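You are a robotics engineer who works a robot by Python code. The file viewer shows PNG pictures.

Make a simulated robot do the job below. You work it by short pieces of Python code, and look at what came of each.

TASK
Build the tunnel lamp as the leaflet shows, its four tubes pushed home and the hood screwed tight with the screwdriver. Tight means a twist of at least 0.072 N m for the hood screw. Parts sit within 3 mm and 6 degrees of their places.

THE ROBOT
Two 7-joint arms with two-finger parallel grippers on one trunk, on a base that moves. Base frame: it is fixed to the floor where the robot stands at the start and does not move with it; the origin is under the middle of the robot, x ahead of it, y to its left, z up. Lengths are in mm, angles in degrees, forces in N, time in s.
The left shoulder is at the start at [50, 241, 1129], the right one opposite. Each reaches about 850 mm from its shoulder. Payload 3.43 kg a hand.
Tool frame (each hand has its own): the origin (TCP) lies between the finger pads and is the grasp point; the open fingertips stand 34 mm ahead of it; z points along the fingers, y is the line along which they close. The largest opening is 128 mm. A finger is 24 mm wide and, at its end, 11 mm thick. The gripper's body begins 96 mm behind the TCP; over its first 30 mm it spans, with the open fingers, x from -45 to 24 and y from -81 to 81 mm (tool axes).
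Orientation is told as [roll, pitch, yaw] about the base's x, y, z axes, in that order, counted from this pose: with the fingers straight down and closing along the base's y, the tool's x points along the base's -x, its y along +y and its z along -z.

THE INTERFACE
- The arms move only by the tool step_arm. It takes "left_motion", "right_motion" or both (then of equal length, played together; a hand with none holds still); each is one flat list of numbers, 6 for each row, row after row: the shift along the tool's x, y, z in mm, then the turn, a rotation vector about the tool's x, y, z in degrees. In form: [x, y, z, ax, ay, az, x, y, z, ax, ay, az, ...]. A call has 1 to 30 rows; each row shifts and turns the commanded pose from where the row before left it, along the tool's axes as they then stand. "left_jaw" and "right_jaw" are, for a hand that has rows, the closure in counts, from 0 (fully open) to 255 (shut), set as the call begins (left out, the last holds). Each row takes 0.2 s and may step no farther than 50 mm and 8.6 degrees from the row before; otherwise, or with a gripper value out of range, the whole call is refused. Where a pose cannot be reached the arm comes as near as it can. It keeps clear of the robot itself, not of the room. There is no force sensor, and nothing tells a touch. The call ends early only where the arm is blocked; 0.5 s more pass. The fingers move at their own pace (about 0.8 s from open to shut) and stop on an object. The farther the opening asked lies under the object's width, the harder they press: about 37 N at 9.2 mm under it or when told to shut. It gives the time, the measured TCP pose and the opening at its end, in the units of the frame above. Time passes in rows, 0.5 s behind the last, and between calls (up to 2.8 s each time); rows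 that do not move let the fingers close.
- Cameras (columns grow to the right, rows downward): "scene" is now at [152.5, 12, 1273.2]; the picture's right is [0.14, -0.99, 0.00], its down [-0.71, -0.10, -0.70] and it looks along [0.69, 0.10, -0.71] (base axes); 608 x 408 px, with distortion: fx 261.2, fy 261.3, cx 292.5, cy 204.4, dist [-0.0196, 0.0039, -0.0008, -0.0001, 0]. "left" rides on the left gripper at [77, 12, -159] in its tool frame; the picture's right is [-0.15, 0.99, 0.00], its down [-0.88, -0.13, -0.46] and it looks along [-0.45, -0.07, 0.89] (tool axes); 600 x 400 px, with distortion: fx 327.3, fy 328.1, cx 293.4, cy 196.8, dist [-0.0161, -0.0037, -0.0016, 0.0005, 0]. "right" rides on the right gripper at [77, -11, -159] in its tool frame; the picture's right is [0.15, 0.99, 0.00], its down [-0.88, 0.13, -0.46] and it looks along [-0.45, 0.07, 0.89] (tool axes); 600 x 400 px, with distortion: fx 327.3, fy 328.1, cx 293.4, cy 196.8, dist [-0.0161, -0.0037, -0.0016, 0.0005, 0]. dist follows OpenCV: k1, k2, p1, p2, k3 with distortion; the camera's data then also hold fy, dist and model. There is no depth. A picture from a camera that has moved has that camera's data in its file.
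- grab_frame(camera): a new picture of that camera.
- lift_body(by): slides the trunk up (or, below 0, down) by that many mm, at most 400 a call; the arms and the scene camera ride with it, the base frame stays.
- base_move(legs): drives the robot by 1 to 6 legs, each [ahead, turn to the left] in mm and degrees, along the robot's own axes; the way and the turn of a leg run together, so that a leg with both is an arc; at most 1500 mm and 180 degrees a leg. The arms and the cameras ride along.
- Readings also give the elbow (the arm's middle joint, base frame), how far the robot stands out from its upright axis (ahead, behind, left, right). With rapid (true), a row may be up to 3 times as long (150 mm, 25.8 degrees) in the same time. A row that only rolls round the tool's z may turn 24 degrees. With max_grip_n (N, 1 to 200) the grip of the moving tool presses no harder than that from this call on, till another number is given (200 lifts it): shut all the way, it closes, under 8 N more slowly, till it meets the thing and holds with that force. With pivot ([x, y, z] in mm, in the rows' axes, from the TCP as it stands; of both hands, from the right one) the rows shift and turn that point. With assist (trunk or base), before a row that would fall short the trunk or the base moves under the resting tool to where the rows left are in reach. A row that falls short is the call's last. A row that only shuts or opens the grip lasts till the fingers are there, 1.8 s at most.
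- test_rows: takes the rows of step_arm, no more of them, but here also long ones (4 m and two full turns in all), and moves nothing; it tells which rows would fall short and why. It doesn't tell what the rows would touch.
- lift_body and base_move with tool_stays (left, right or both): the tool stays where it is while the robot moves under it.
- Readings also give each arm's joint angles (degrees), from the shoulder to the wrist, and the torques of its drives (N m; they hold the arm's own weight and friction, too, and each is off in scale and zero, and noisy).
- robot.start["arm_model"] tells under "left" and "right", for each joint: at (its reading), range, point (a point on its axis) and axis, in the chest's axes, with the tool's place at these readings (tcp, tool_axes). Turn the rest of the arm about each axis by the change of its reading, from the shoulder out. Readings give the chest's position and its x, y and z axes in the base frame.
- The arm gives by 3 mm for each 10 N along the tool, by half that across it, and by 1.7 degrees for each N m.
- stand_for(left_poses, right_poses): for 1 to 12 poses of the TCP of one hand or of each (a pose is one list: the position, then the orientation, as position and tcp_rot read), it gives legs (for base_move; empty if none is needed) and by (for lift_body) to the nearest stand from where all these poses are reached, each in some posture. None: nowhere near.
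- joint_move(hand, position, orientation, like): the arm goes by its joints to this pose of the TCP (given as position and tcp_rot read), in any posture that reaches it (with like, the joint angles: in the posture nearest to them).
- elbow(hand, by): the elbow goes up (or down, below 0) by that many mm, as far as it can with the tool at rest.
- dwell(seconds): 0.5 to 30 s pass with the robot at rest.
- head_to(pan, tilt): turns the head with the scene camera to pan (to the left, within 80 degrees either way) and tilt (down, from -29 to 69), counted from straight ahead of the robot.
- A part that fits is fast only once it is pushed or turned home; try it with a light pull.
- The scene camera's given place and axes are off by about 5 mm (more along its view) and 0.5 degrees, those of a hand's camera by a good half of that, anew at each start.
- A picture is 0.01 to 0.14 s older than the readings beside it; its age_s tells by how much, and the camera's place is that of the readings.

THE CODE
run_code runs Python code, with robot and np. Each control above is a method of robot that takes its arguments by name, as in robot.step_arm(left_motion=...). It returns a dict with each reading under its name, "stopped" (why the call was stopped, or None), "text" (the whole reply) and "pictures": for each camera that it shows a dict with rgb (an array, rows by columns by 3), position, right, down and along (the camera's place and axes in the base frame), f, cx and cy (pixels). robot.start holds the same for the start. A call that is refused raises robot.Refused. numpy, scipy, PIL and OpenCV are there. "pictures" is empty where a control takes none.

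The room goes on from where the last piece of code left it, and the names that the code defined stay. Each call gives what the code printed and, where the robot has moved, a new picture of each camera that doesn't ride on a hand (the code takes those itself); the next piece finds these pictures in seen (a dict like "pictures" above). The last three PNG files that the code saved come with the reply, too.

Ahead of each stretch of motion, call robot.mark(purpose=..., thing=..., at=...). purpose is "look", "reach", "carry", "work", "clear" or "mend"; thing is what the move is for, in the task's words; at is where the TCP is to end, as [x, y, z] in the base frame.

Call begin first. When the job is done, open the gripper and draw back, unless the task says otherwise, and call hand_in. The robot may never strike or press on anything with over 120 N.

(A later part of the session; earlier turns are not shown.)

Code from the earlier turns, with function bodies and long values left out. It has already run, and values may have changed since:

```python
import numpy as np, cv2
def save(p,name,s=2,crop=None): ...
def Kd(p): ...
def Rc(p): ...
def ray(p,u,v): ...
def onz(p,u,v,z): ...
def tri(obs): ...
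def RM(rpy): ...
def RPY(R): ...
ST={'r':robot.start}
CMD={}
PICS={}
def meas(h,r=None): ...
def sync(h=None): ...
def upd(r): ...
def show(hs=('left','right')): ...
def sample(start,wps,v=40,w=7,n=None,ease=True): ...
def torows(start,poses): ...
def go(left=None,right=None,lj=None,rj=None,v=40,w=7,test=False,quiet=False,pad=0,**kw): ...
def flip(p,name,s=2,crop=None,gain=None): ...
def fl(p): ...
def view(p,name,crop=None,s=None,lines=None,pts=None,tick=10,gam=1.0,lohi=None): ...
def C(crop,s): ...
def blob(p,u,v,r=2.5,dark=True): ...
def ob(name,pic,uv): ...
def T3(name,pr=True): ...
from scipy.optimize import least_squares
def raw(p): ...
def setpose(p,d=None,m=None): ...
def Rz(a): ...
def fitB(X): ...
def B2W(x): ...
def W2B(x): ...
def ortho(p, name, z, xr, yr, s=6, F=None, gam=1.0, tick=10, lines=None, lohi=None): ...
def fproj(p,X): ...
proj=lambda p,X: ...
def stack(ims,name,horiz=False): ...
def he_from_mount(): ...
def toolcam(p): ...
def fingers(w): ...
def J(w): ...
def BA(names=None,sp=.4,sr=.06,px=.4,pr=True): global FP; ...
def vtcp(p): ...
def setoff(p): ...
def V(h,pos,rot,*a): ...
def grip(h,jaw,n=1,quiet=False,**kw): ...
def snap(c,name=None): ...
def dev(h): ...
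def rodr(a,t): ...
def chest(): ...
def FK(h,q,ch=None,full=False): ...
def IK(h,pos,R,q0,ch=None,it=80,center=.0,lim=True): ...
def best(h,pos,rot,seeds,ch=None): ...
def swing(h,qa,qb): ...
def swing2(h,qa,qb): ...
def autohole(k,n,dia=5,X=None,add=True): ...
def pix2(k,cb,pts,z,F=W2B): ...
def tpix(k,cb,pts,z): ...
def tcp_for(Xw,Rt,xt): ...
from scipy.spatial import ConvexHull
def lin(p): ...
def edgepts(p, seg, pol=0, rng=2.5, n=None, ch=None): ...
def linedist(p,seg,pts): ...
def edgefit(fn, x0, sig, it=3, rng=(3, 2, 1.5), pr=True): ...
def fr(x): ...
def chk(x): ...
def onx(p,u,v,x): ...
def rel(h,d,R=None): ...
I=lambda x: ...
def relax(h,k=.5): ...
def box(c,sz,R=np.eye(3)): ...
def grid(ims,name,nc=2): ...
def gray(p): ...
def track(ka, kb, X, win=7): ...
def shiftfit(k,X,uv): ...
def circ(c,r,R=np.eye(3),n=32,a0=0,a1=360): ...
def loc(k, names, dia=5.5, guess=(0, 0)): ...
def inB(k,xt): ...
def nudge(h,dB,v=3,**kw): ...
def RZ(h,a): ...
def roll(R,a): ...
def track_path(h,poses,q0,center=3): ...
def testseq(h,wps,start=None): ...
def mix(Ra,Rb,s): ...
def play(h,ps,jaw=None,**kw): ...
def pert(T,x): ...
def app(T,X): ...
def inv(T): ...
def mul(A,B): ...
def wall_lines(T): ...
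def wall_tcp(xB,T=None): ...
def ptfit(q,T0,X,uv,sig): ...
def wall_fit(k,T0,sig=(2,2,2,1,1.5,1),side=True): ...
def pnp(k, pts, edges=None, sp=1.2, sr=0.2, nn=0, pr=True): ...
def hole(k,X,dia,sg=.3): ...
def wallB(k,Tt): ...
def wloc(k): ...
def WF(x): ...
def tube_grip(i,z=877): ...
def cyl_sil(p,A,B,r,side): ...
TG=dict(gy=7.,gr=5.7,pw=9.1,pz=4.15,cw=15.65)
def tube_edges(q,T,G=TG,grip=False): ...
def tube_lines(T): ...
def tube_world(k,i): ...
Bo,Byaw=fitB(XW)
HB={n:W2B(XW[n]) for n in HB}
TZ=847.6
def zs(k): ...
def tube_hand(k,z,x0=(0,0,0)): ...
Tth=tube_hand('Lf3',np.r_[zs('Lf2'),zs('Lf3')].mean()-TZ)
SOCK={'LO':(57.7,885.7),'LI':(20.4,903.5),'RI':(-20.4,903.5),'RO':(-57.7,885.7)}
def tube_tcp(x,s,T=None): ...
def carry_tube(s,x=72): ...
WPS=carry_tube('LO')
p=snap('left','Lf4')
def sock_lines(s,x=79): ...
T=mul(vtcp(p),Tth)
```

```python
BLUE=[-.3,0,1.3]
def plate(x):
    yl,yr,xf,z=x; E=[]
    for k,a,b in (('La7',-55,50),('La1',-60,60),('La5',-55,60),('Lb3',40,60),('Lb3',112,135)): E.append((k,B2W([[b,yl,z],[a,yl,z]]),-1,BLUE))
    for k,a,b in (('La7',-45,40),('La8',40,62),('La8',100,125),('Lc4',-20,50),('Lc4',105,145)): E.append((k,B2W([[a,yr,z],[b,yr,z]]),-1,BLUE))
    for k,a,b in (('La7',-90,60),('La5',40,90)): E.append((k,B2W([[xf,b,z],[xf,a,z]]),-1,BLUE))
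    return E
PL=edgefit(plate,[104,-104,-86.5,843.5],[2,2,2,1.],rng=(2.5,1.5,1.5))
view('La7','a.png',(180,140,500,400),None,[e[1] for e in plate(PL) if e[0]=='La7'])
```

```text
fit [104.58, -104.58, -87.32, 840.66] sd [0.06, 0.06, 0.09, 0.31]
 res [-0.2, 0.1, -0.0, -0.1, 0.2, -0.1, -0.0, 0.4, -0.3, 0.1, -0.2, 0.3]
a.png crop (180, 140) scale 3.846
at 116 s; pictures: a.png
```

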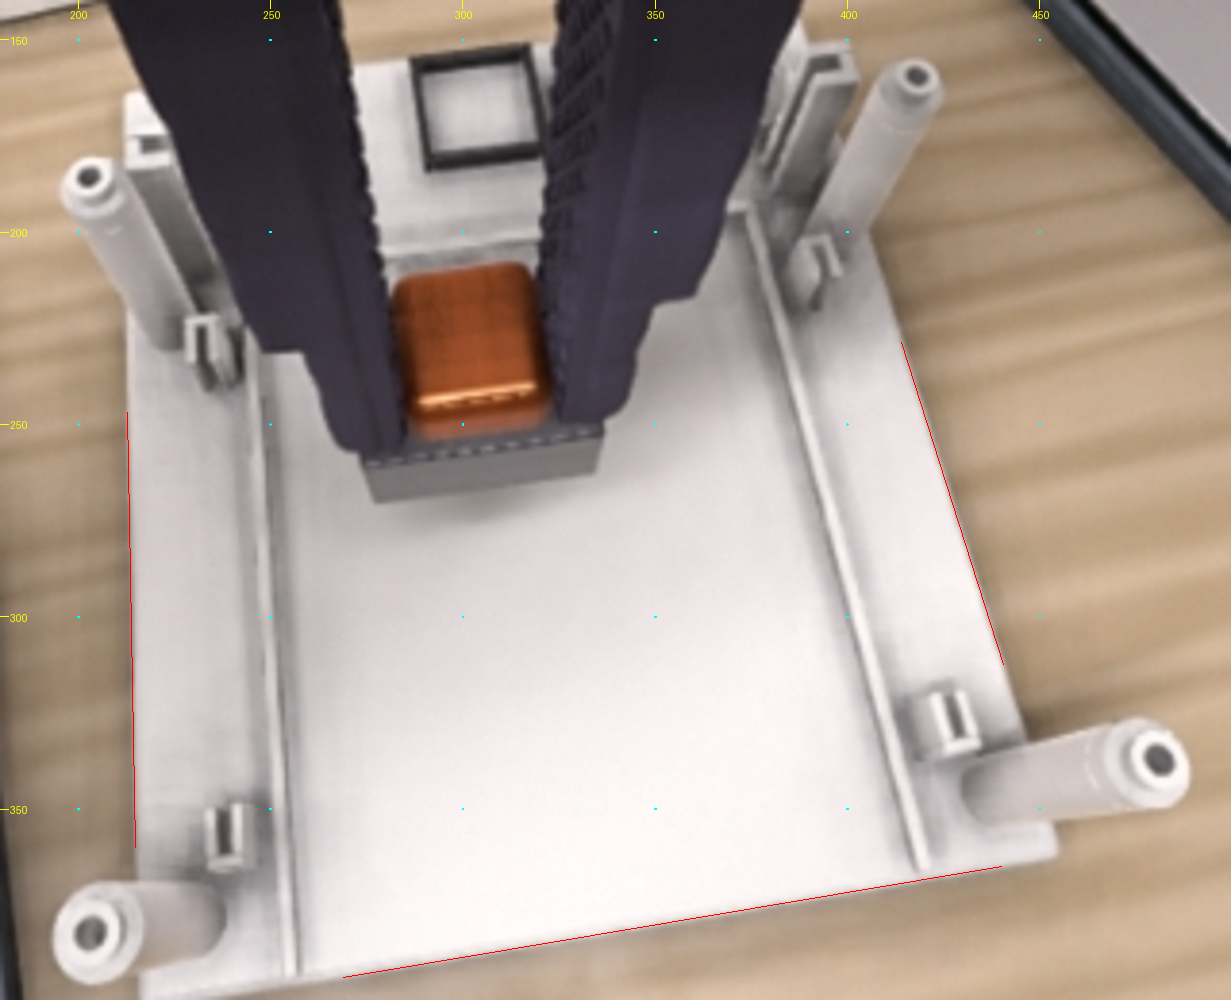

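```python
def finger_mask(p):
    w=p['w']; q=toolcam(p); m=np.zeros((400,600),np.uint8)
    for s in (1,-1):
        X=np.array([[x,s*(w/2+t),z] for x in (-13,13) for t,z in ((0,35),(13,35),(0,-90),(21,-90),(21,0))]); uv=proj(q,X)
        cv2.fillConvexPoly(m,np.round(uv[ConvexHull(uv).vertices]).astype(np.int32),1)
    b=proj(q,np.array([[24,100,-96],[24,-100,-96]])); a=(b[1,1]-b[0,1])/(b[1,0]-b[0,0]); yy,xx=np.mgrid[:400,:600]
    m[yy<b[0,1]+a*(xx-b[0,0])+2]=1; m[:4]=1;m[-4:]=1;m[:,:4]=1;m[:,-4:]=1
    return cv2.dilate(m,np.ones((7,7),np.uint8))>0
def vis_segs(p,seg,extra=None,minpx=18):
    m=finger_mask(p); t=np.linspace(0,1,60); X=np.array(seg[0])+np.outer(t,np.array(seg[1])-seg[0]); uv=proj(p,X)
    ok=(uv[:,0]>0)&(uv[:,0]<599)&(uv[:,1]>0)&(uv[:,1]<399); ii=np.clip(np.round(uv).astype(int),0,[599,399]); ok&=~m[ii[:,1],ii[:,0]]
    if extra is not None: ok&=~extra[ii[:,1],ii[:,0]]
    out=[]; i=0
    while i<60:
        if ok[i]:
            j=i
            while j<59 and ok[j+1]: j+=1
            if np.linalg.norm(uv[j]-uv[i])>minpx: out.append(np.array([X[i],X[j]]))
            i=j
        i+=1
    return out
def hullmask(p,Xs,grow=3):
    m=np.zeros((400,600),np.uint8)
    for X in Xs:
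        X=np.array(X); X=X[((X-p['position'])@p['along'])>30]
        if len(X)<3: continue
        uv=np.clip(proj(p,X),-3000,3000); cv2.fillConvexPoly(m,np.round(uv[ConvexHull(uv).vertices]).astype(np.int32),1)
    return cv2.dilate(m,np.ones((2*grow+1,2*grow+1),np.uint8))>0
def post_solids(): return [np.r_[circ(B2W([*HB[n][:2],843]),8,n=10),circ(B2W([*HB[n][:2],925]),8,n=10)] for n in HB]+[np.concatenate(box(B2W([sx*55,sy*80,853]),[14,10,22],Rz(Byaw))) for sx in (1,-1) for sy in (1,-1)]
OCC=[]
def locplate(k,solids=(),holes=(),sp=1.5,sr=.2,pr=True):
    p=PICS[k]; setpose(p); yl,yr,xf,z=PL
    ex=hullmask(p,post_solids()+list(solids)+OCC)
    S_=[]
    for s in ([[70,yl,z],[-80,yl,z]],[[-80,yr,z],[70,yr,z]],[[xf,98,z],[xf,-98,z]]): S_+=vis_segs(p,B2W(s),ex)
    pts=[hole(k,B2W(HB[n]),5.5) for n in holes]
    x=np.zeros(6)
    for rg in (3.5,1.5):
        E=[edgepts(p,s,-1,rg,ch=BLUE) for s in S_]
        def f(x):
            setpose(p,x); return np.concatenate([(proj(p,X)[0]-uv)/sg for X,uv,sg in pts]+[linedist(p,s,P_)/.25*min(1,np.sqrt(8/len(P_))) for s,P_ in zip(S_,E)]+[x/np.array([sp]*3+[sr]*3)])
        s=least_squares(f,x,loss='soft_l1'); x=s.x; f(x)
    if pr: print('locplate',np.round(x,2).tolist(),'sd',np.round(np.sqrt(np.diag(np.linalg.inv(s.jac.T@s.jac))),2).tolist(),[(len(P_),round(float(np.std(linedist(p,s_,P_))),2)) for s_,P_ in zip(S_,E)])
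    return S_
def tube_solid(T): return np.concatenate(box(app(T,[-77,0,0]),[156,32,18],T[1]))
def sock_fit(k,s,x0=79):
    y,z=SOCK[s]; p=PICS[k]
    def fn(x):
        X=x0+x[0];Y=y+x[1]
        return [(p,B2W([[X+13.7,Y+10,z+7.7],[X+13.7,Y-10,z+7.7]]),-1),(p,B2W([[X+2,Y+12.65+x[2],z+7.7],[X+12,Y+12.65+x[2],z+7.7]]),-1),(p,B2W([[X+12,Y-12.65-x[2],z+7.7],[X+2,Y-12.65-x[2],z+7.7]]),-1),(p,B2W([[X+x[3],Y+7,z+4.8],[X+x[3],Y-7,z+4.8]]),-1)]
    x=edgefit(fn,[0,0,0,0],[2,2,.5,1],rng=(2.5,1.5,1.5)); return np.array([x0+x[0],y+x[1],z]),x
def tube_state(k,s):
    global Tth
    p=PICS[k]; locplate(k,[tube_solid(mul(vtcp(p),Tth))])
    T=mul(vtcp(p),Tth); c=W2B(T[0]); print('plug tip in B',np.round(c,2).tolist(),'axis dir',np.round(np.degrees(Rz(-Byaw)@T[1][:,0])[1:],2),'roll',round(np.degrees(T[1][2,1]),2),'dev',dev('left')); return c,T
c,T=tube_state('Lf4','LO'); print(sock_fit('Lf4','LO'))
q=toolcam('Lf4'); print([np.round(np.median(linedist(q,e[1],edgepts(q,e[1],e[2],1.5))),2) for e in tube_edges(q,Tth)[:3]])
view('Lf4','b.png',(255,125,345,200),None,tube_lines(T)+sock_lines('LO'),gam=.6)
```

```text
locplate [-0.49, 0.78, -0.75, 0.12, 0.17, -0.02] sd [0.77, 0.91, 0.49, 0.2, 0.16, 0.09] [(47, 0.09), (47, 0.07), (6, 0.05)]
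plug tip in B [71.56, 57.47, 885.92] axis dir [-0.2 -0. ] roll 0.11 dev [-0.4 -1.3  0.2]
fit [-2.2, -0.65, -0.28, 0.06] sd [0.14, 0.09, 0.09, 0.19]
 res [0.0, 0.0, -0.0, -0.0]
(array([ 76.8,  57. , 885.7]), array([-2.2, -0.7, -0.3,  0.1]))
[np.float64(-0.23), np.float64(-0.42), np.float64(-0.45)]
b.png crop (255, 125) scale 13.333
at 116 s; pictures: b.png
```

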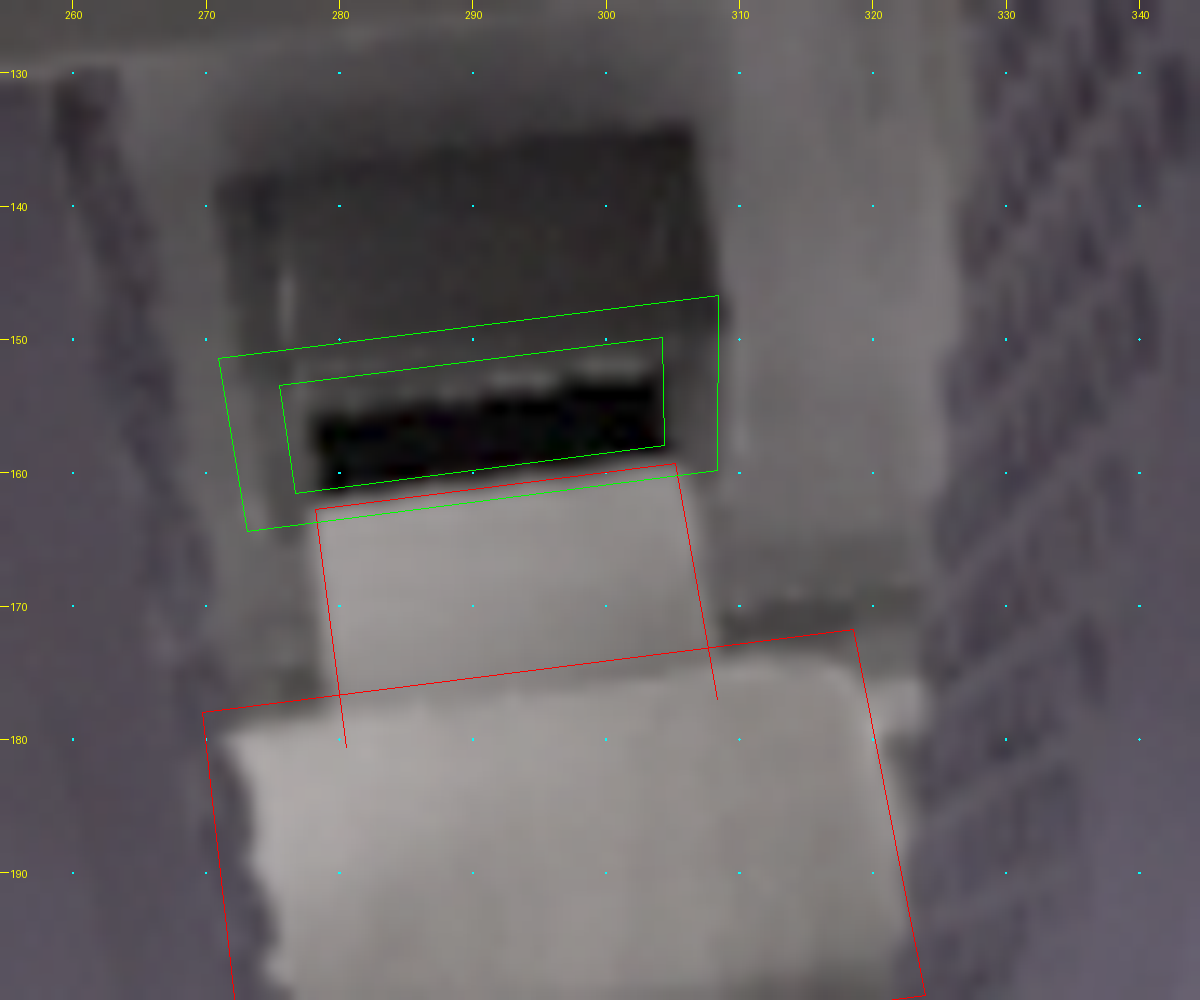

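```python
d=Rz(Byaw)@[0,-.4,-.6]; ex=Rz(Byaw)@[1,0,0]
go(left=[rel('left',d+2*ex),rel('left',d+8.5*ex)],v=1.8,quiet=True)
p=snap('left','Lf5'); c,T=tube_state('Lf5','LO'); print(sock_fit('Lf5','LO',77.5),ST['r']['left_joint torques'])
view('Lf5','b.png',(255,125,345,200),None,gam=.6)
```

```text
locplate [-0.02, -0.11, 0.03, -0.0, 0.05, 0.02] sd [1.48, 0.8, 0.41, 0.16, 0.15, 0.09] [(46, 0.12), (47, 0.06)]
plug tip in B [79.08, 57.96, 885.21] axis dir [-0.2 -0.1] roll -0.08 dev [-0.8  0.4  0.2]
fit [0.05, -0.57, -0.3, -1.47] sd [0.14, 0.08, 0.08, 0.2]
 res [0.0, 0.0, -0.0, 0.0]
(array([ 77.6,  57.1, 885.7]), array([ 0.1, -0.6, -0.3, -1.5])) [12.28, 0.35, 6.99, -0.17, -0.26, -0.08, 0.06]
b.png crop (255, 125) scale 13.333
at 118 s; pictures: scene, b.png
```

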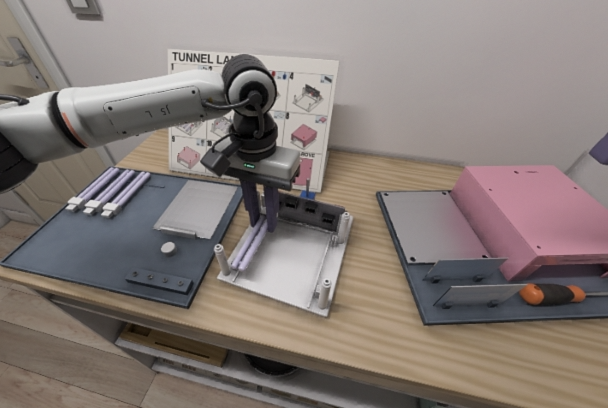

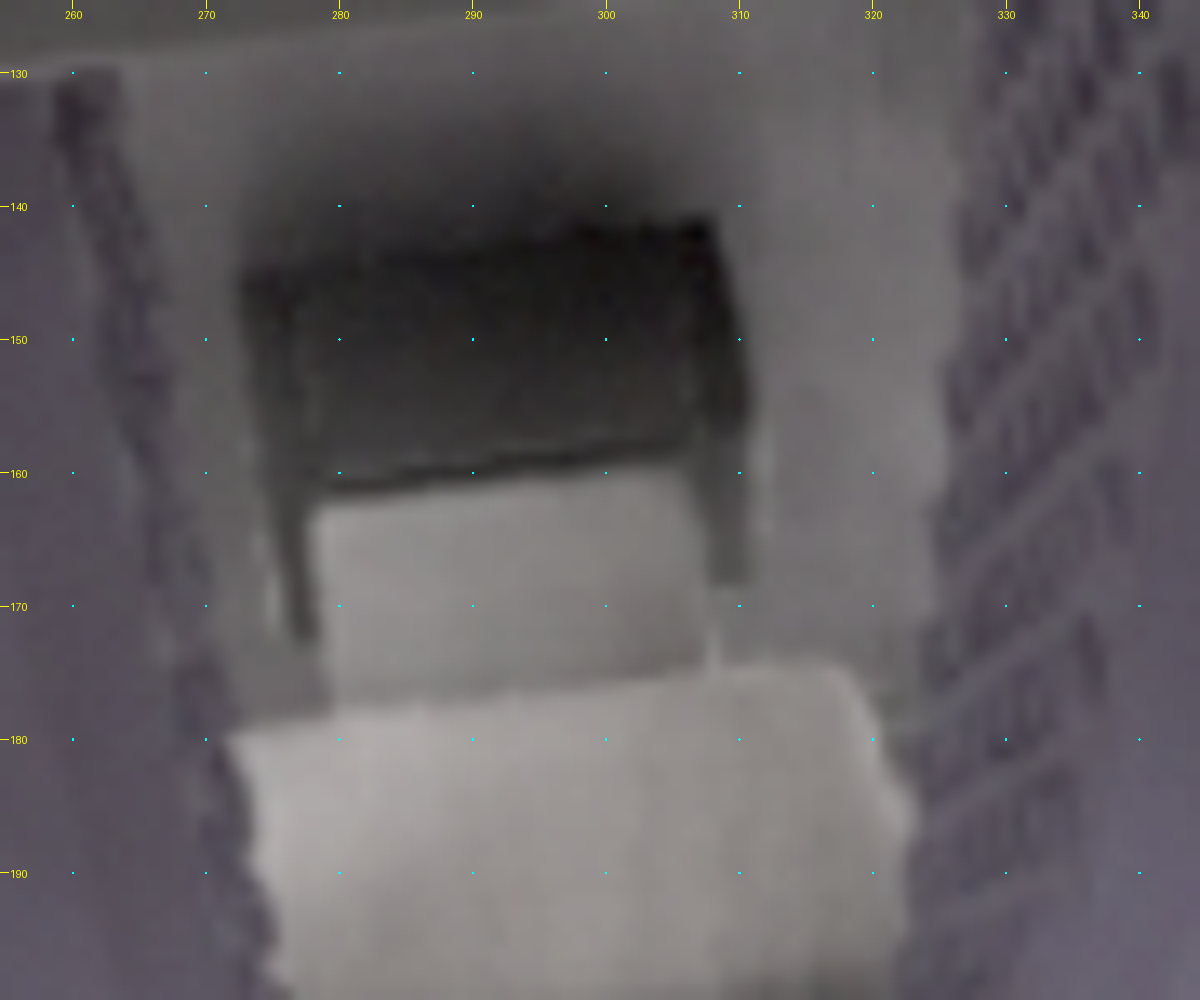

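```python
d=Rz(Byaw)@[0,-.7,.8]
go(left=[rel('left',d*.7-.8*ex),rel('left',d+0*ex),rel('left',d+3.5*ex)],v=1.2,quiet=True)
p=snap('left','Lf6'); c,T=tube_state('Lf6','LO'); print(sock_fit('Lf6','LO',78.5),ST['r']['left_joint torques'])
view('Lf6','b.png',(255,125,345,200),None,gam=.6)
def basecheck(k='Sx'):
    snap('scene',k); print('base px',[autohole(k,n,4,B2W(HB[n]),add=False).tolist() for n in ['pFL','pFR','pBR']],'static',[autohole(k,n,6,add=False).tolist() for n in ['hFL','mBL']])
basecheck()
```

```text
locplate [-0.2, -1.19, -0.45, -0.05, 0.08, 0.51] sd [1.51, 0.9, 0.44, 0.18, 0.16, 0.1] [(46, 0.1), (48, 0.07)]
plug tip in B [79.3, 57.04, 886.23] axis dir [ 0.3 -0.3] roll 0.13 dev [-3.6  0.9  0. ]
fit [2.55, -0.71, -0.35, -4.07] sd [0.16, 0.08, 0.08, 0.21]
 res [-0.2, -0.0, -0.0, -0.0]
(array([ 81. ,  57. , 885.7]), array([ 2.5, -0.7, -0.3, -4.1])) [12.72, 0.28, 7.3, -1.05, -0.78, -1.25, 0.03]
b.png crop (255, 125) scale 13.333
base px [[-0.3, -0.6], [-0.9, -0.2], [-0.5, 0.2]] static [[-0.6, -0.2], [-0.2, 0.6]]
at 119 s; pictures: scene, b.png
```

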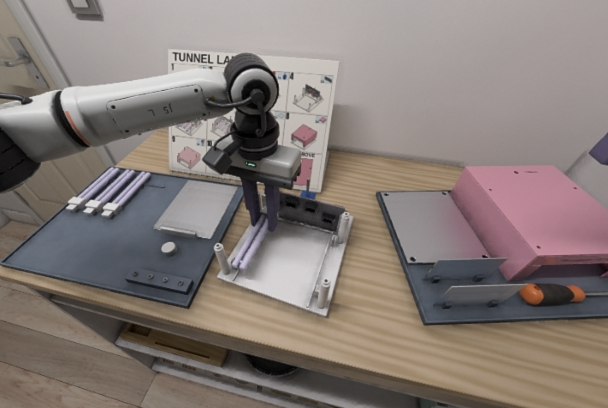

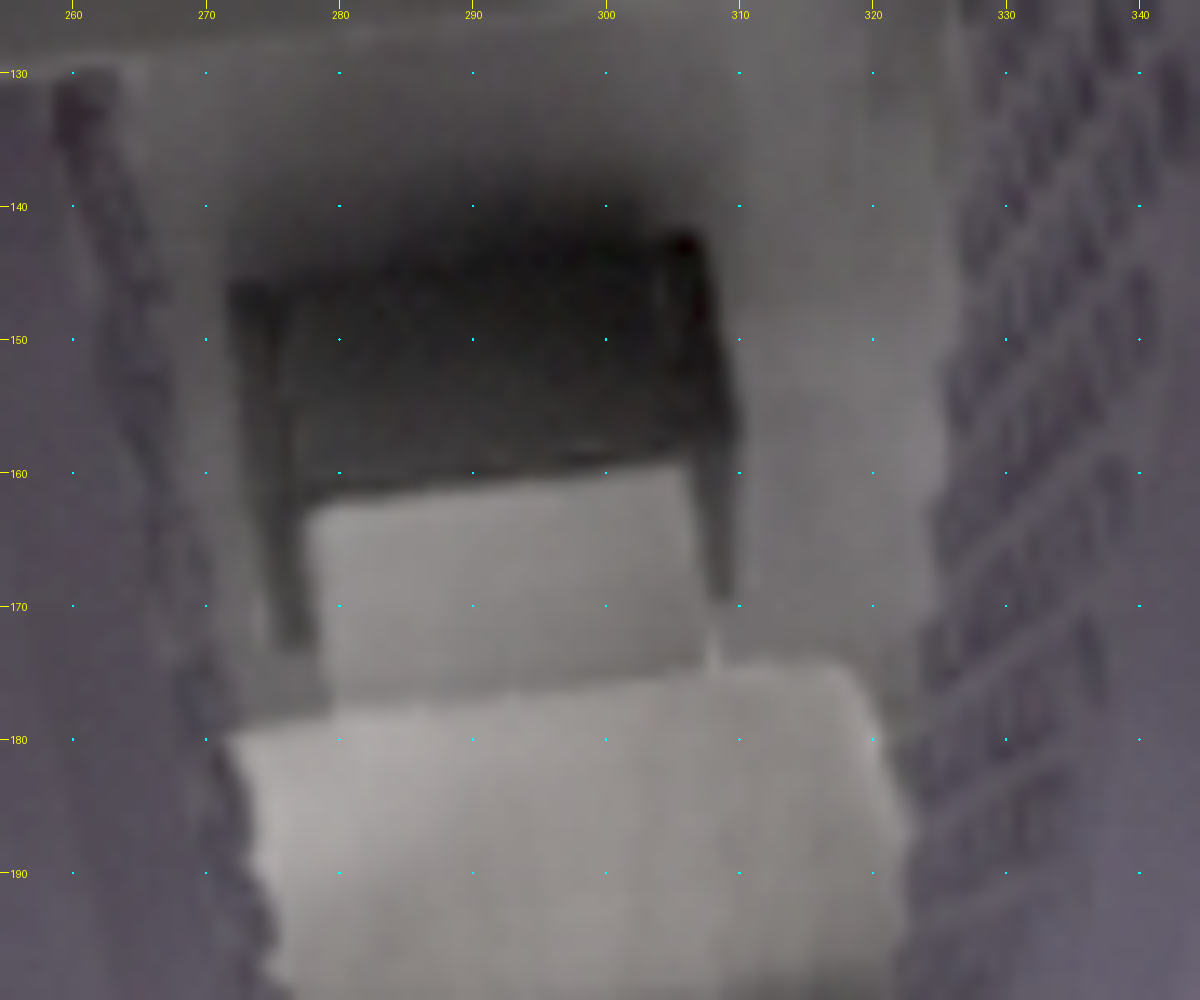

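```python
go(left=[rel('left',-2*ex+[0,0,-.4]),rel('left',-2*ex+[0,0,-1.1]),rel('left',2*ex+[0,0,-1.0])],v=1.2,quiet=True)
p=snap('left','Lf7'); c,T=tube_state('Lf7','LO'); print(ST['r']['left_joint torques'])
view('Lf7','b.png',(255,125,345,200),None,gam=.6)
basecheck()
```

```text
locplate [-0.28, -2.64, -1.12, -0.04, 0.33, 0.74] sd [1.53, 1.0, 0.45, 0.2, 0.2, 0.11] [(46, 0.13), (50, 0.08)]
plug tip in B [84.62, 56.32, 883.94] axis dir [ 0.8 -0.3] roll 0.13 dev [-0.4 -1.  -0.3]
[12.8, -1.13, 7.46, 0.57, 0.16, -0.68, -0.09]
b.png crop (255, 125) scale 13.333
base px [[-0.6, -1.3], [-1.9, -0.8], [-0.7, -0.0]] static [[-0.7, -0.3], [-0.2, 0.4]]
at 121 s; pictures: scene, b.png
```

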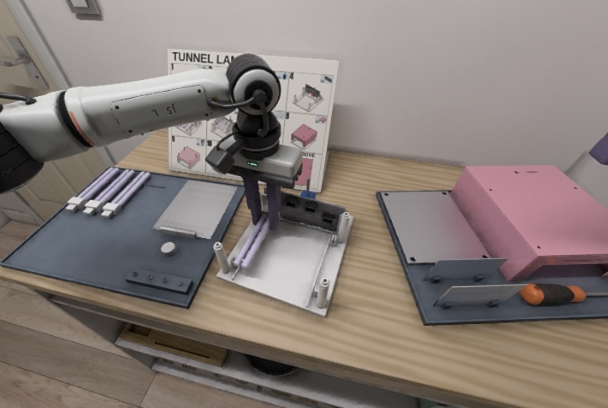

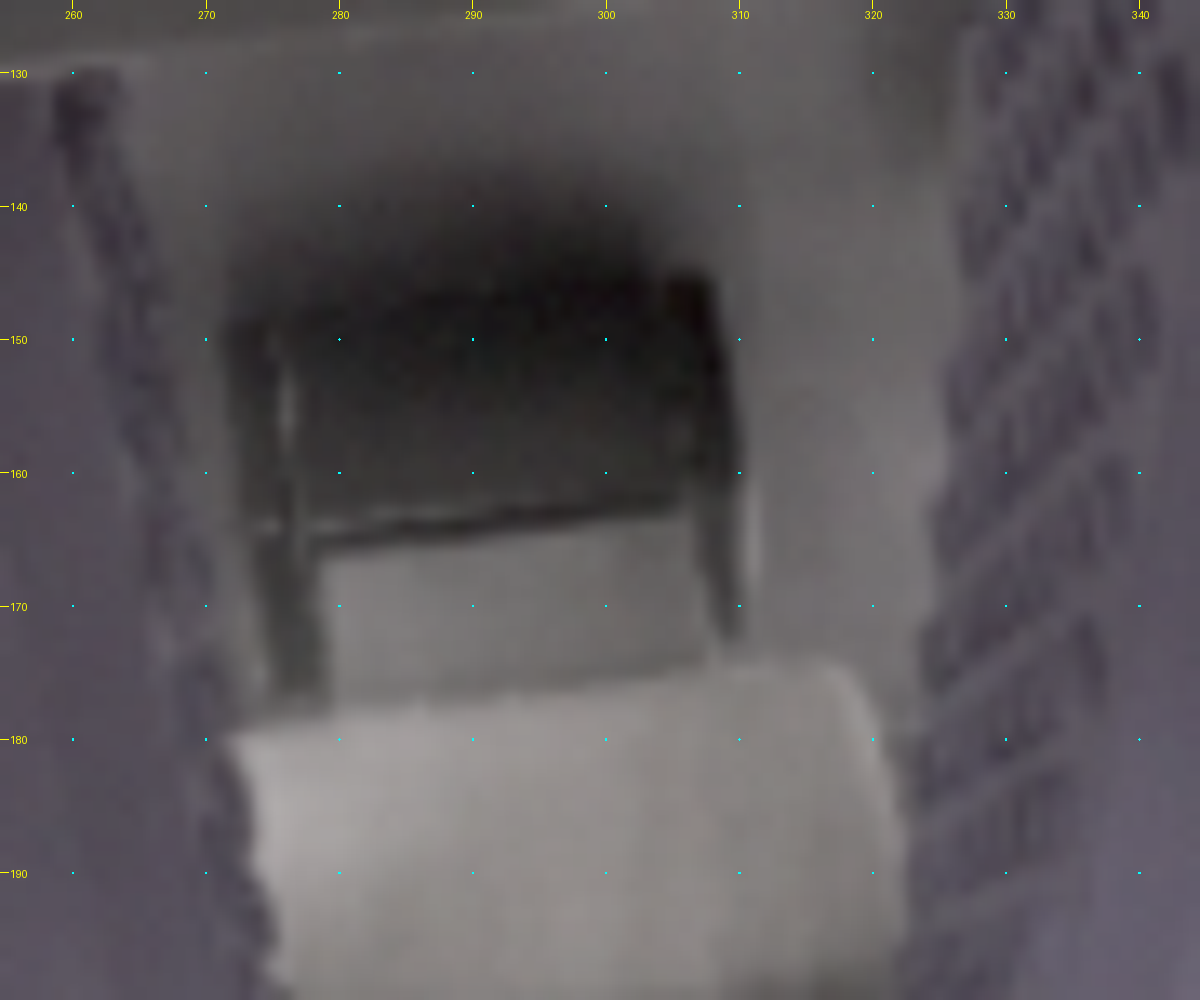

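```python
def frame(z,xhint):
    z=np.array(z,float); z/=np.linalg.norm(z); x=np.array(xhint,float); x=x-z*(x@z); x/=np.linalg.norm(x); return np.array([x,np.cross(z,x),z]).T
def brace_pose(y,dz=0,el=32,az=28,x=95.5):
    d=np.array([np.cos(np.radians(el))*np.sin(np.radians(az)),-np.cos(np.radians(el))*np.cos(np.radians(az)),np.sin(np.radians(el))])
    R=frame(Rz(Byaw)@-d,[0,0,1]); corner=B2W([x,y,916.8+dz]); return corner-R@[-12,0,34],R
sync('right')
pb,Rb=brace_pose(5,14); print(pb,RPY(Rb))
WR=[([700,-220,1080],mix(CMD['right'][1],Rb,.7)),(pb+[0,-20,35],Rb),(pb,Rb,15)]
go(right=WR,test=True)
tp=track_path('right',sample(CMD['right'],WR),ST['r']['right_joint angles']); print(np.round(tp[-1][0]),max(t[1] for t in tp),min(t[2] for t in tp))
Rb2=roll(Rb,180)
for sg in (1,-1):
    R1_=roll(mix(CMD['right'][1],Rb2,.5),90*sg); print(sg,end=' '); testseq('right',[([690,-260,1100],R1_),(pb+[0,-20,35],Rb),(pb,Rb)])
```

```text
[735.7  29.2 959. ] [  0.   58.  -73.8]
20 every row is in reach
[ 90.  21. -99.  60. -27.  67. -85.] 2.093932726817743e-05 5.305775286254672
1 every row is in reach
-1 right hand would fall short: row 1, 2 (row 1: joint 6, 7 at its end (1 is at the shoulder); short by 95.0 mm and 108.0 degrees; another posture of the arm reaches the last pose; with assist the robot looks for a place from which the rows are in reach)
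at 121 s; pictures: scene
```

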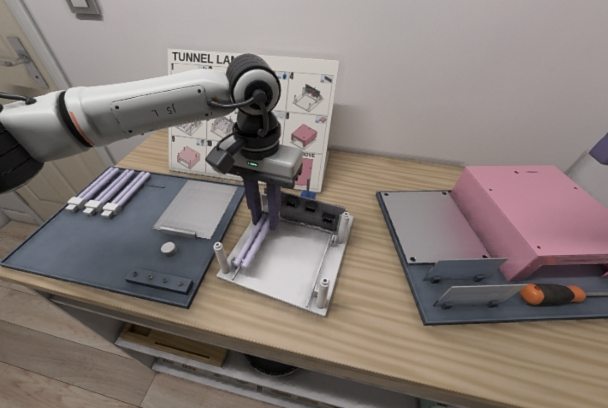

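```python
robot.mark(purpose='reach',thing='socket wall (to steady the base)',at=list(brace_pose(5,0)[0]))
go(right=WR,rj=255,v=45,w=8)
p=snap('right','Rb1'); setoff(p); view(p,'a.png')
```

```text
right pos [735.3  28.9 958.8] rot [ -0.2  57.8 -73.9] w 0.0 | meas-cmd [-0.4 -0.3 -0.2] [-0.2  0.   0.1] 
   q [91.9, 20.5, -104.1, 59.9, -22.2, 65.6, -87.3] tau [17.48, 1.0, 6.66, 0.49, 0.76, -0.06, -0.04]
t 125.8 stopped None chest [198.8, 0.4, 1131.0]
vis [734.   28.5 959.6] [-0.11, 57.81, -73.88] cmd-vis [ 1.8  0.7 -0.7] [0.2, -0.0, -0.03]
a.png crop (0, 0) scale 2.333
at 126 s; pictures: scene, a.png
```

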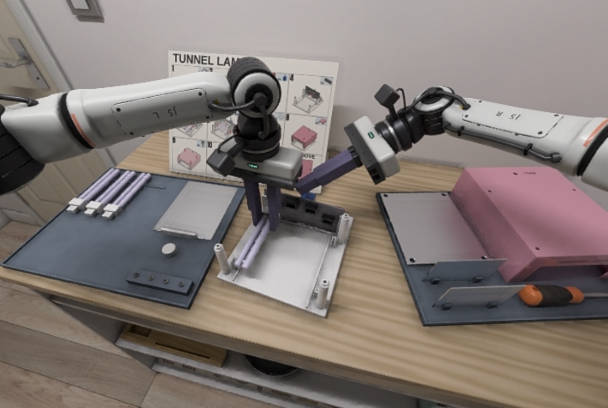

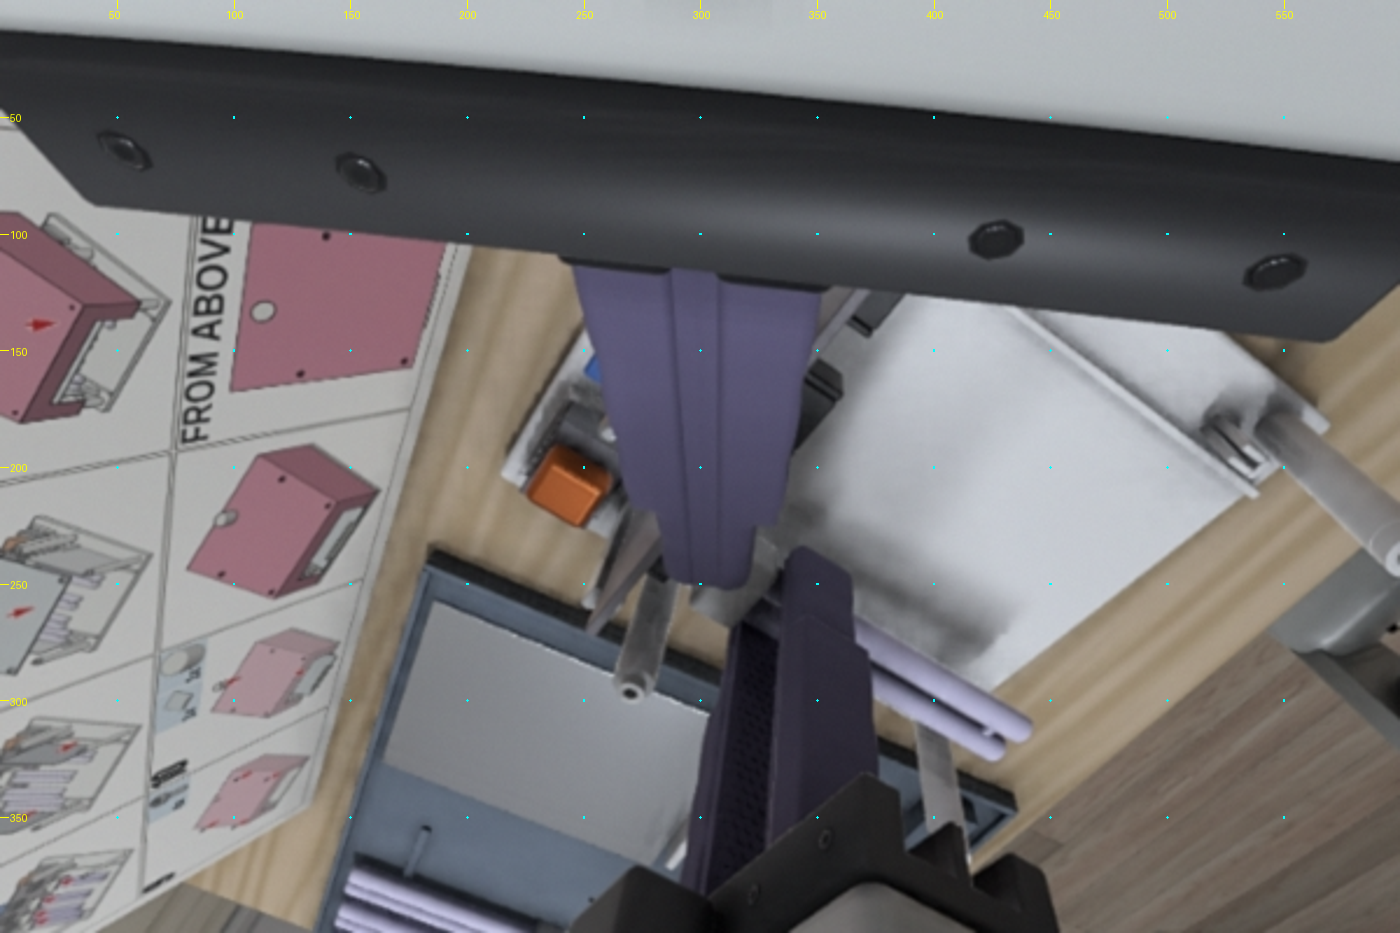

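```python
def fitbase(obs,apply=True,sig=(3,3,2)):
    # obs: list of (pic, hole name, dia); refit the base's x, y, yaw
    global Bo,Byaw
    U=[(PICS[k],n,hole(k,B2W(HB[n]),d)[1]) for k,n,d in obs]
    def f(x): return np.concatenate([(proj(p,np.array(HB[n])@Rz(Byaw+x[2]).T+Bo+[x[0],x[1],0])[0]-uv)/.5 for p,n,uv in U]+[x/np.array(sig)/3])
    s=least_squares(f,np.zeros(3),loss='soft_l1'); print('base moved',np.round(s.x,2).tolist(),np.round(s.fun[:-3]*.5,1).tolist())
    if apply: Bo=Bo+[s.x[0],s.x[1],0]; Byaw=Byaw+s.x[2]
snap('scene','S10')
fitbase([('S10','pFL',4),('S10','pFR',4),('S10','pBR',4),('Rb1','pBL',5.5)]); print(Bo,Byaw)
t,R=vtcp('Rb1'); print('finger corner in B',W2B(t+R@[-12,0,34]))
view('Rb1','a.png',(200,110,420,320),None,[B2W([[94.2,85.7,916.8],[94.2,-85.7,916.8]])],pts=B2W([HB['pBL']]))
```

```text
base moved [1.0, 0.09, -1.38] [0.5, -0.0, 0.4, 0.9, 0.2, 3.8, -2.0, 5.7]
[635.9  65.5   0. ] -13.192897425152525
finger corner in B [ 92.9   5.8 931.4]
a.png crop (200, 110) scale 4.762
at 126 s; pictures: a.png
```

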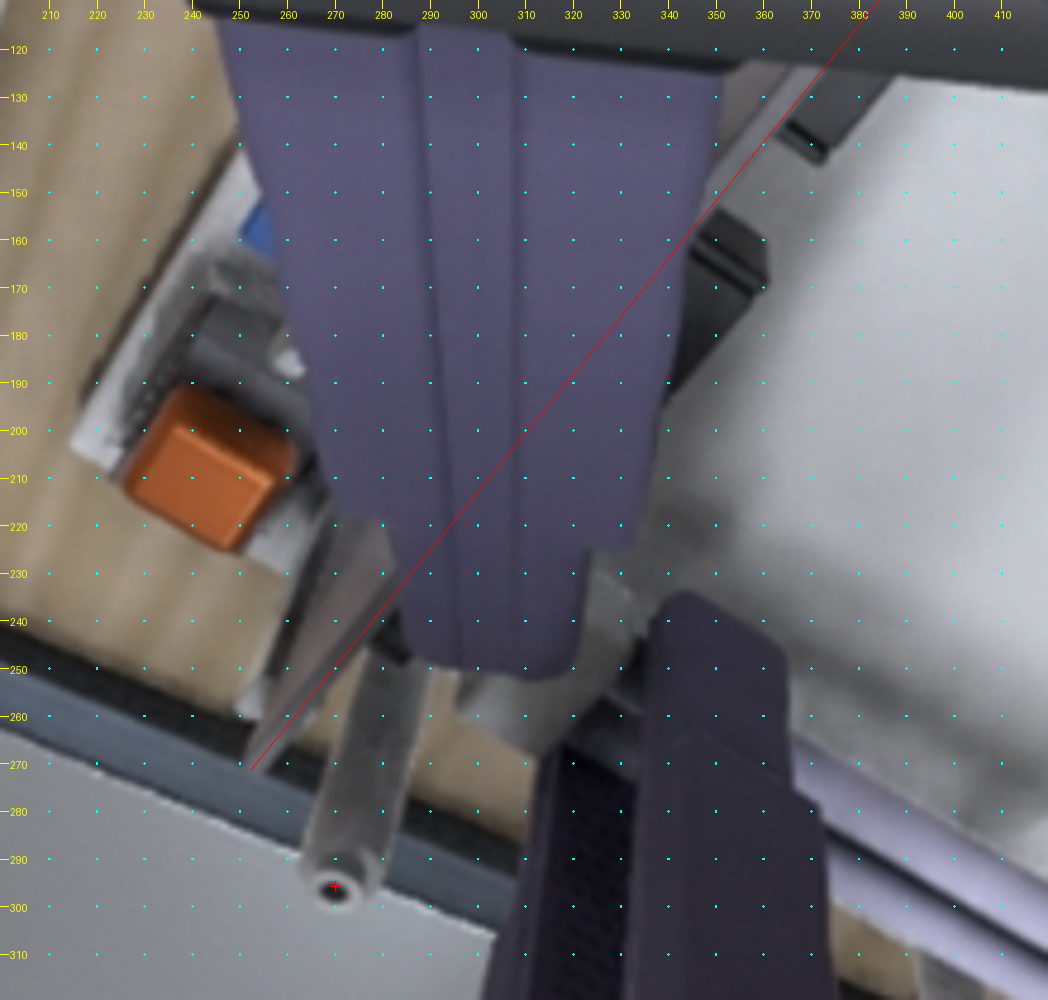

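```python
for c,n in (('scene','S11'),('left','Lh0'),('right','Rh0')):
    snap(c,n); view(n,n+'.png',s=2)
show()
```

```text
S11.png crop (0, 0) scale 2
Lh0.png crop (0, 0) scale 2
Rh0.png crop (0, 0) scale 2
left pos [682.5 112.9 911.6] rot [  0.2  -0.1 -11.9] w 25.2 | meas-cmd [-0.2 -1.1 -0.2] [ 0.2 -0.1  0.1] 
   q [89.1, 28.4, -85.9, 92.1, -90.9, 93.8, -128.4] tau [12.37, -0.89, 7.58, 1.17, 0.32, -0.73, -0.1]
right pos [735.3  28.9 958.8] rot [ -0.2  57.8 -73.9] w 0.0 | meas-cmd [-0.4 -0.3 -0.2] [-0.2  0.   0.1] 
   q [91.9, 20.5, -104.1, 59.9, -22.2, 65.6, -87.3] tau [17.48, 1.0, 6.66, 0.49, 0.76, -0.06, -0.04]
t 125.8 stopped None chest [198.8, 0.4, 1131.0]
at 126 s; pictures: S11.png, Lh0.png, Rh0.png
```

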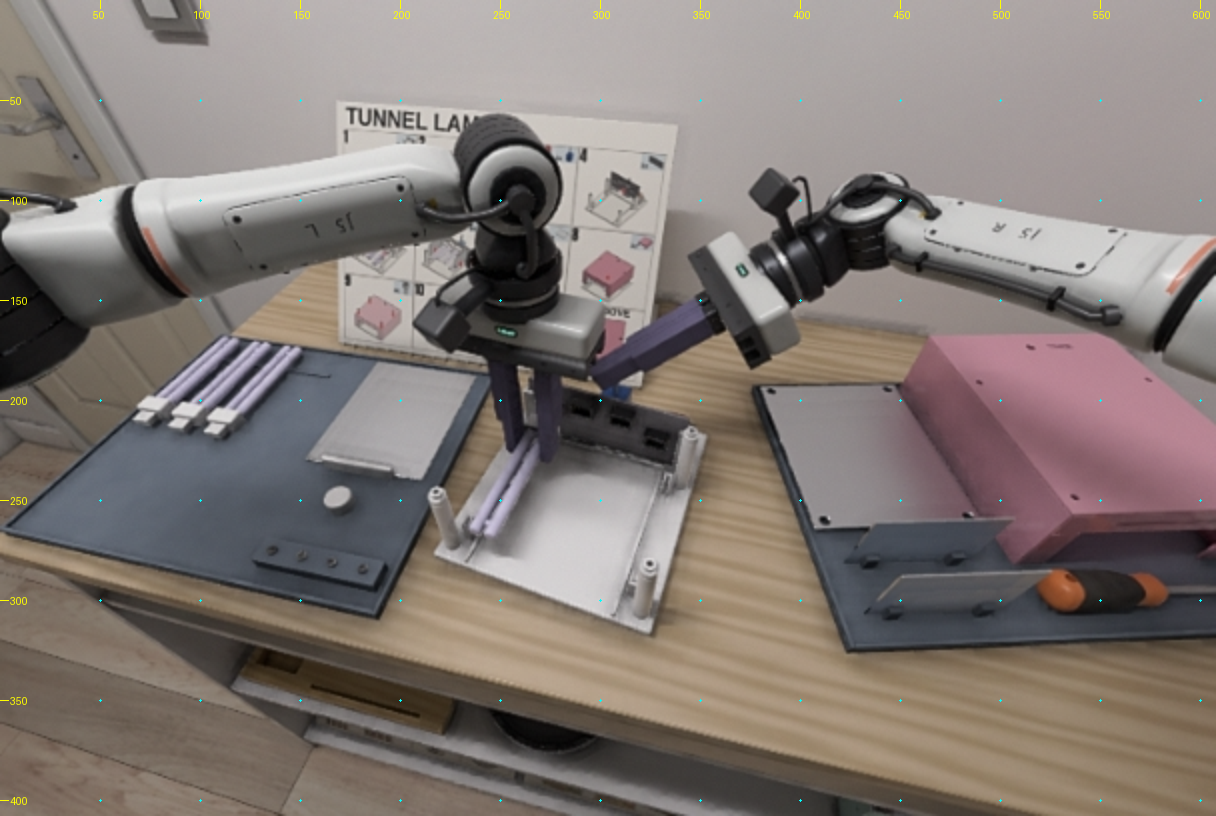

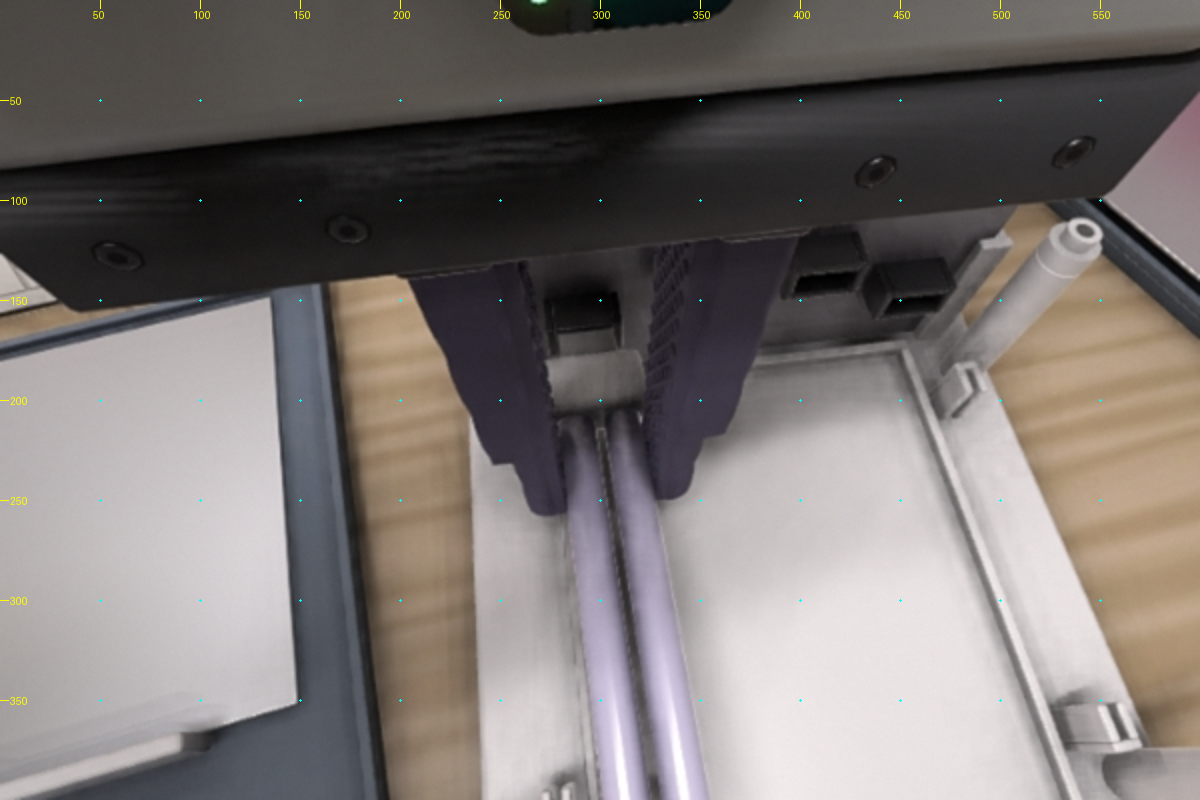

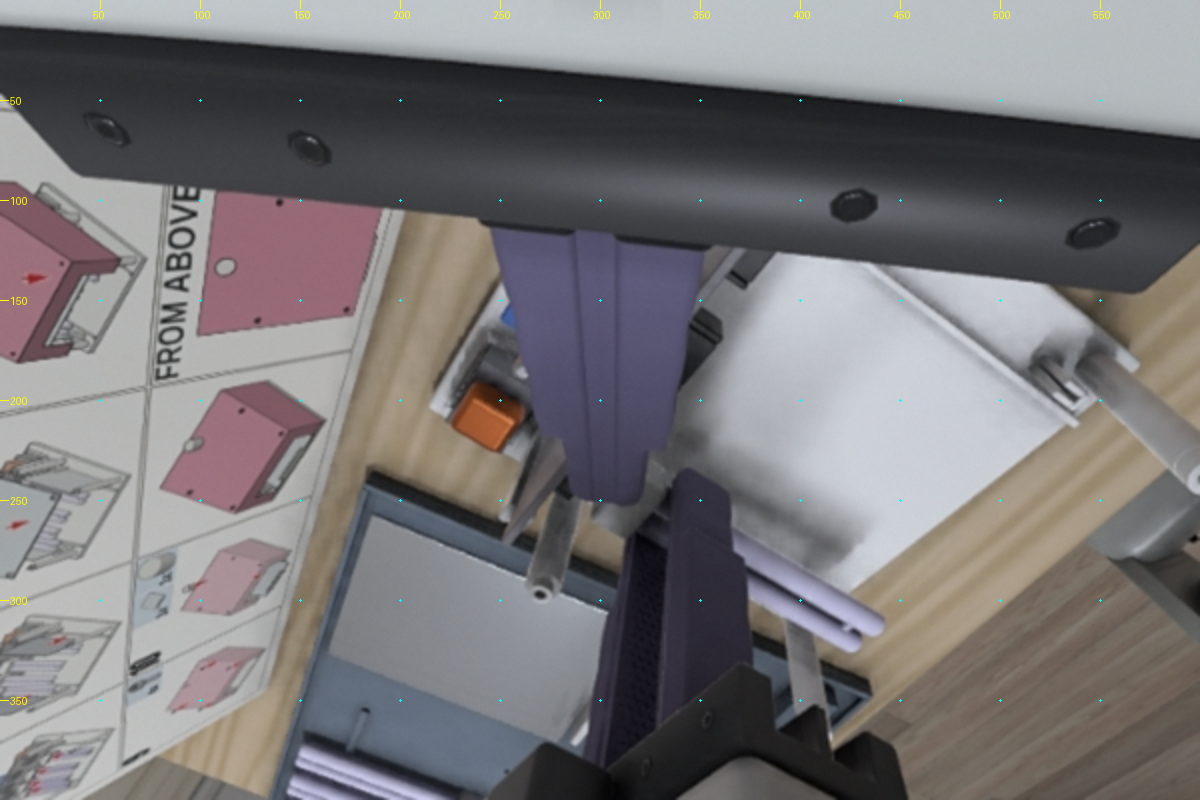

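```python
Bo=np.array([635.0,65.4,0]); Byaw=-11.82
for k in ['S8','S9','S11']:
    p=PICS[k]
    out=[]
    for n,g in (('pFL',(218.3,247.2)),('pFR',(325.0,282.2)),('pBR',(345.3,216.0))):
        b=blob(p,*g,r=2.0); out.append((n,np.round(b,2).tolist(),np.round(W2B(onz(p,*b,924.1))[:2]-HB[n][:2],2).tolist()))
    print(k,p['position'],out, 'static',[autohole(k,n,6,add=False).tolist() for n in ['hFL','mBL','mFL']])
stack([view(k,None,crop=(200,195,365,325),s=5) for k in ['S9','S11']],'a.png',horiz=True)
```

```text
S8 [ 349.5   14.6 1275.3] [('pFL', [217.92, 248.31], [-4.39, -3.52]), ('pFR', [326.35, 280.71], [-0.57, 0.04]), ('pBR', [345.76, 213.33], [-0.9, 0.59])] static [[-0.5, -0.1], [-0.4, 0.6], [-0.4, 0.1]]
S9 [ 349.4   14.6 1279.9] [('pFL', [217.92, 247.59], [-0.63, -0.18]), ('pFR', [326.12, 282.27], [-0.6, -0.08]), ('pBR', [345.58, 214.46], [0.63, 0.54])] static [[-0.4, 0.1], [-0.3, 0.6], [-0.4, 0.1]]
S11 [ 349.6   14.9 1279.5] [('pFL', [218.64, 247.86], [-0.89, -1.63]), ('pFR', [324.42, 281.43], [-0.25, 2.85]), ('pBR', [345.67, 214.46], [0.37, 0.59])] static [[-0.4, -0.1], [-0.5, 0.4], [-0.6, -0.0]]
at 126 s; pictures: a.png
```

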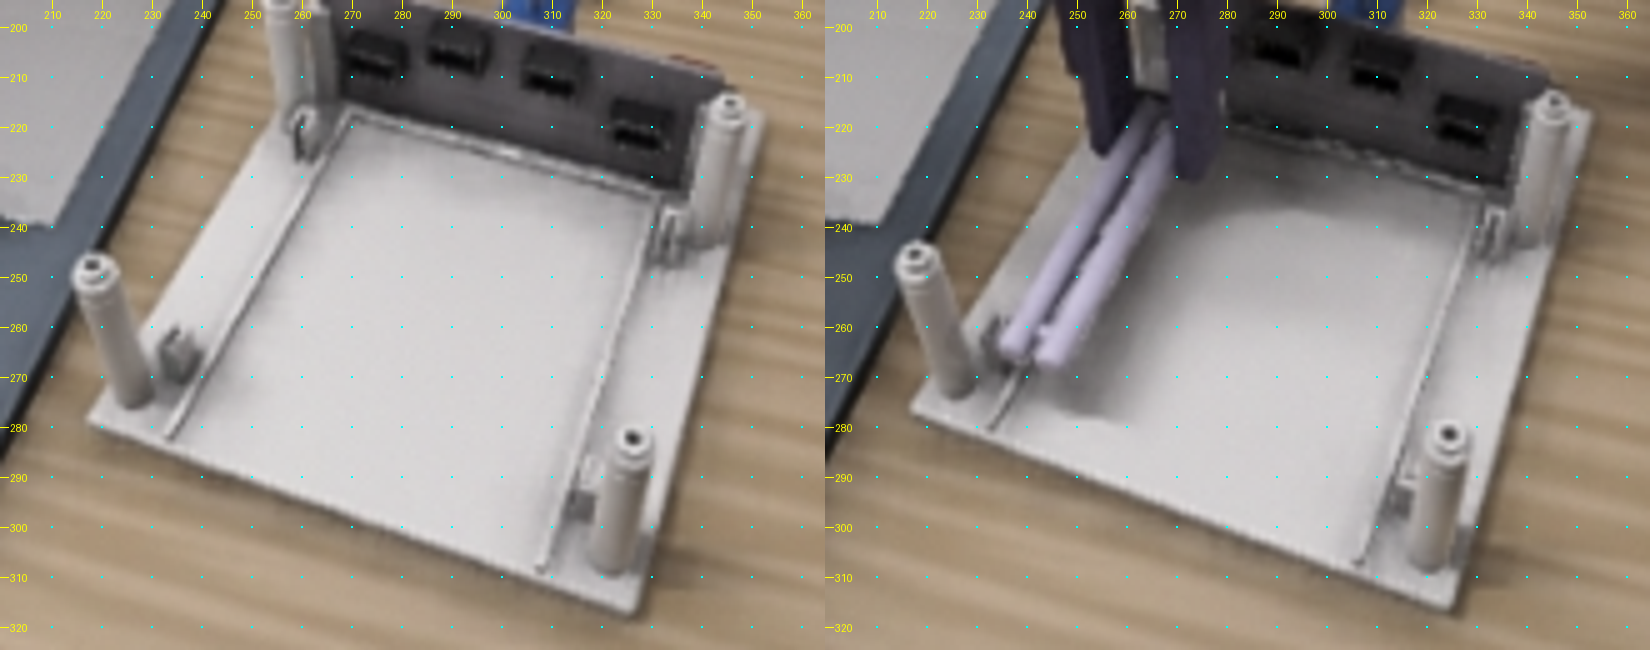

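```python
def scenebase(k,guess=None,ref='S9',apply=True,names=('pFL','pFR','pBR')):
    # base pose from post holes in a scene picture, relative to the reference picture (base at Bo0,Byaw0)
    global Bo,Byaw
    p=PICS[k]; q=PICS[ref]; A=[];Bq=[]
    for n in names:
        X0=np.array(HB[n])@Rz(-11.82).T+[635.0,65.4,0]
        b0=blob(q,*proj(q,X0)[0],r=2.0); off=np.array(b0)-proj(q,X0)[0]
        g=guess[n] if guess and n in guess else proj(p,B2W(HB[n]))[0]+off
        b=blob(p,*g,r=2.0); A.append(onz(p,*(np.array(b)-off),HB[n][2])); Bq.append(HB[n])
    A=np.array(A);Bq=np.array(Bq)
    s=least_squares(lambda x:(Bq@Rz(x[2]).T+[x[0],x[1],0]-A)[:,:2].ravel(),[Bo[0],Bo[1],Byaw])
    print('scenebase',np.round(s.x,2).tolist(),'res',np.round(s.fun,1).tolist())
    if apply: Bo=np.array([s.x[0],s.x[1],0]); Byaw=s.x[2]
scenebase('S11',{'pFL':(218,245.5)})
ex=Rz(Byaw)@[1.,0,0]
c,T=tube_state('Lh0','LO')
view('Lh0','a.png',crop=(240,120,360,260),s=7,lines=sock_lines('LO')+tube_lines(T))
print(W2B(meas('right')[0]+meas('right')[1]@[-12,0,34]))
```

```text
scenebase [637.97, 67.11, -12.39] res [-0.0, -0.0, 1.3, -0.2, -1.2, 0.2]
locplate [-0.1, -0.48, -0.89, 0.02, 0.15, 0.29] sd [1.48, 0.85, 0.4, 0.17, 0.16, 0.1] [(48, 0.11), (55, 0.08)]
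plug tip in B [81.88, 56.3, 884.54] axis dir [ 1.  -0.1] roll 0.21 dev [-0.2 -1.1 -0.2]
a.png crop (240, 120) scale 7
[ 92.5   3.2 930.5]
at 126 s; pictures: a.png
```

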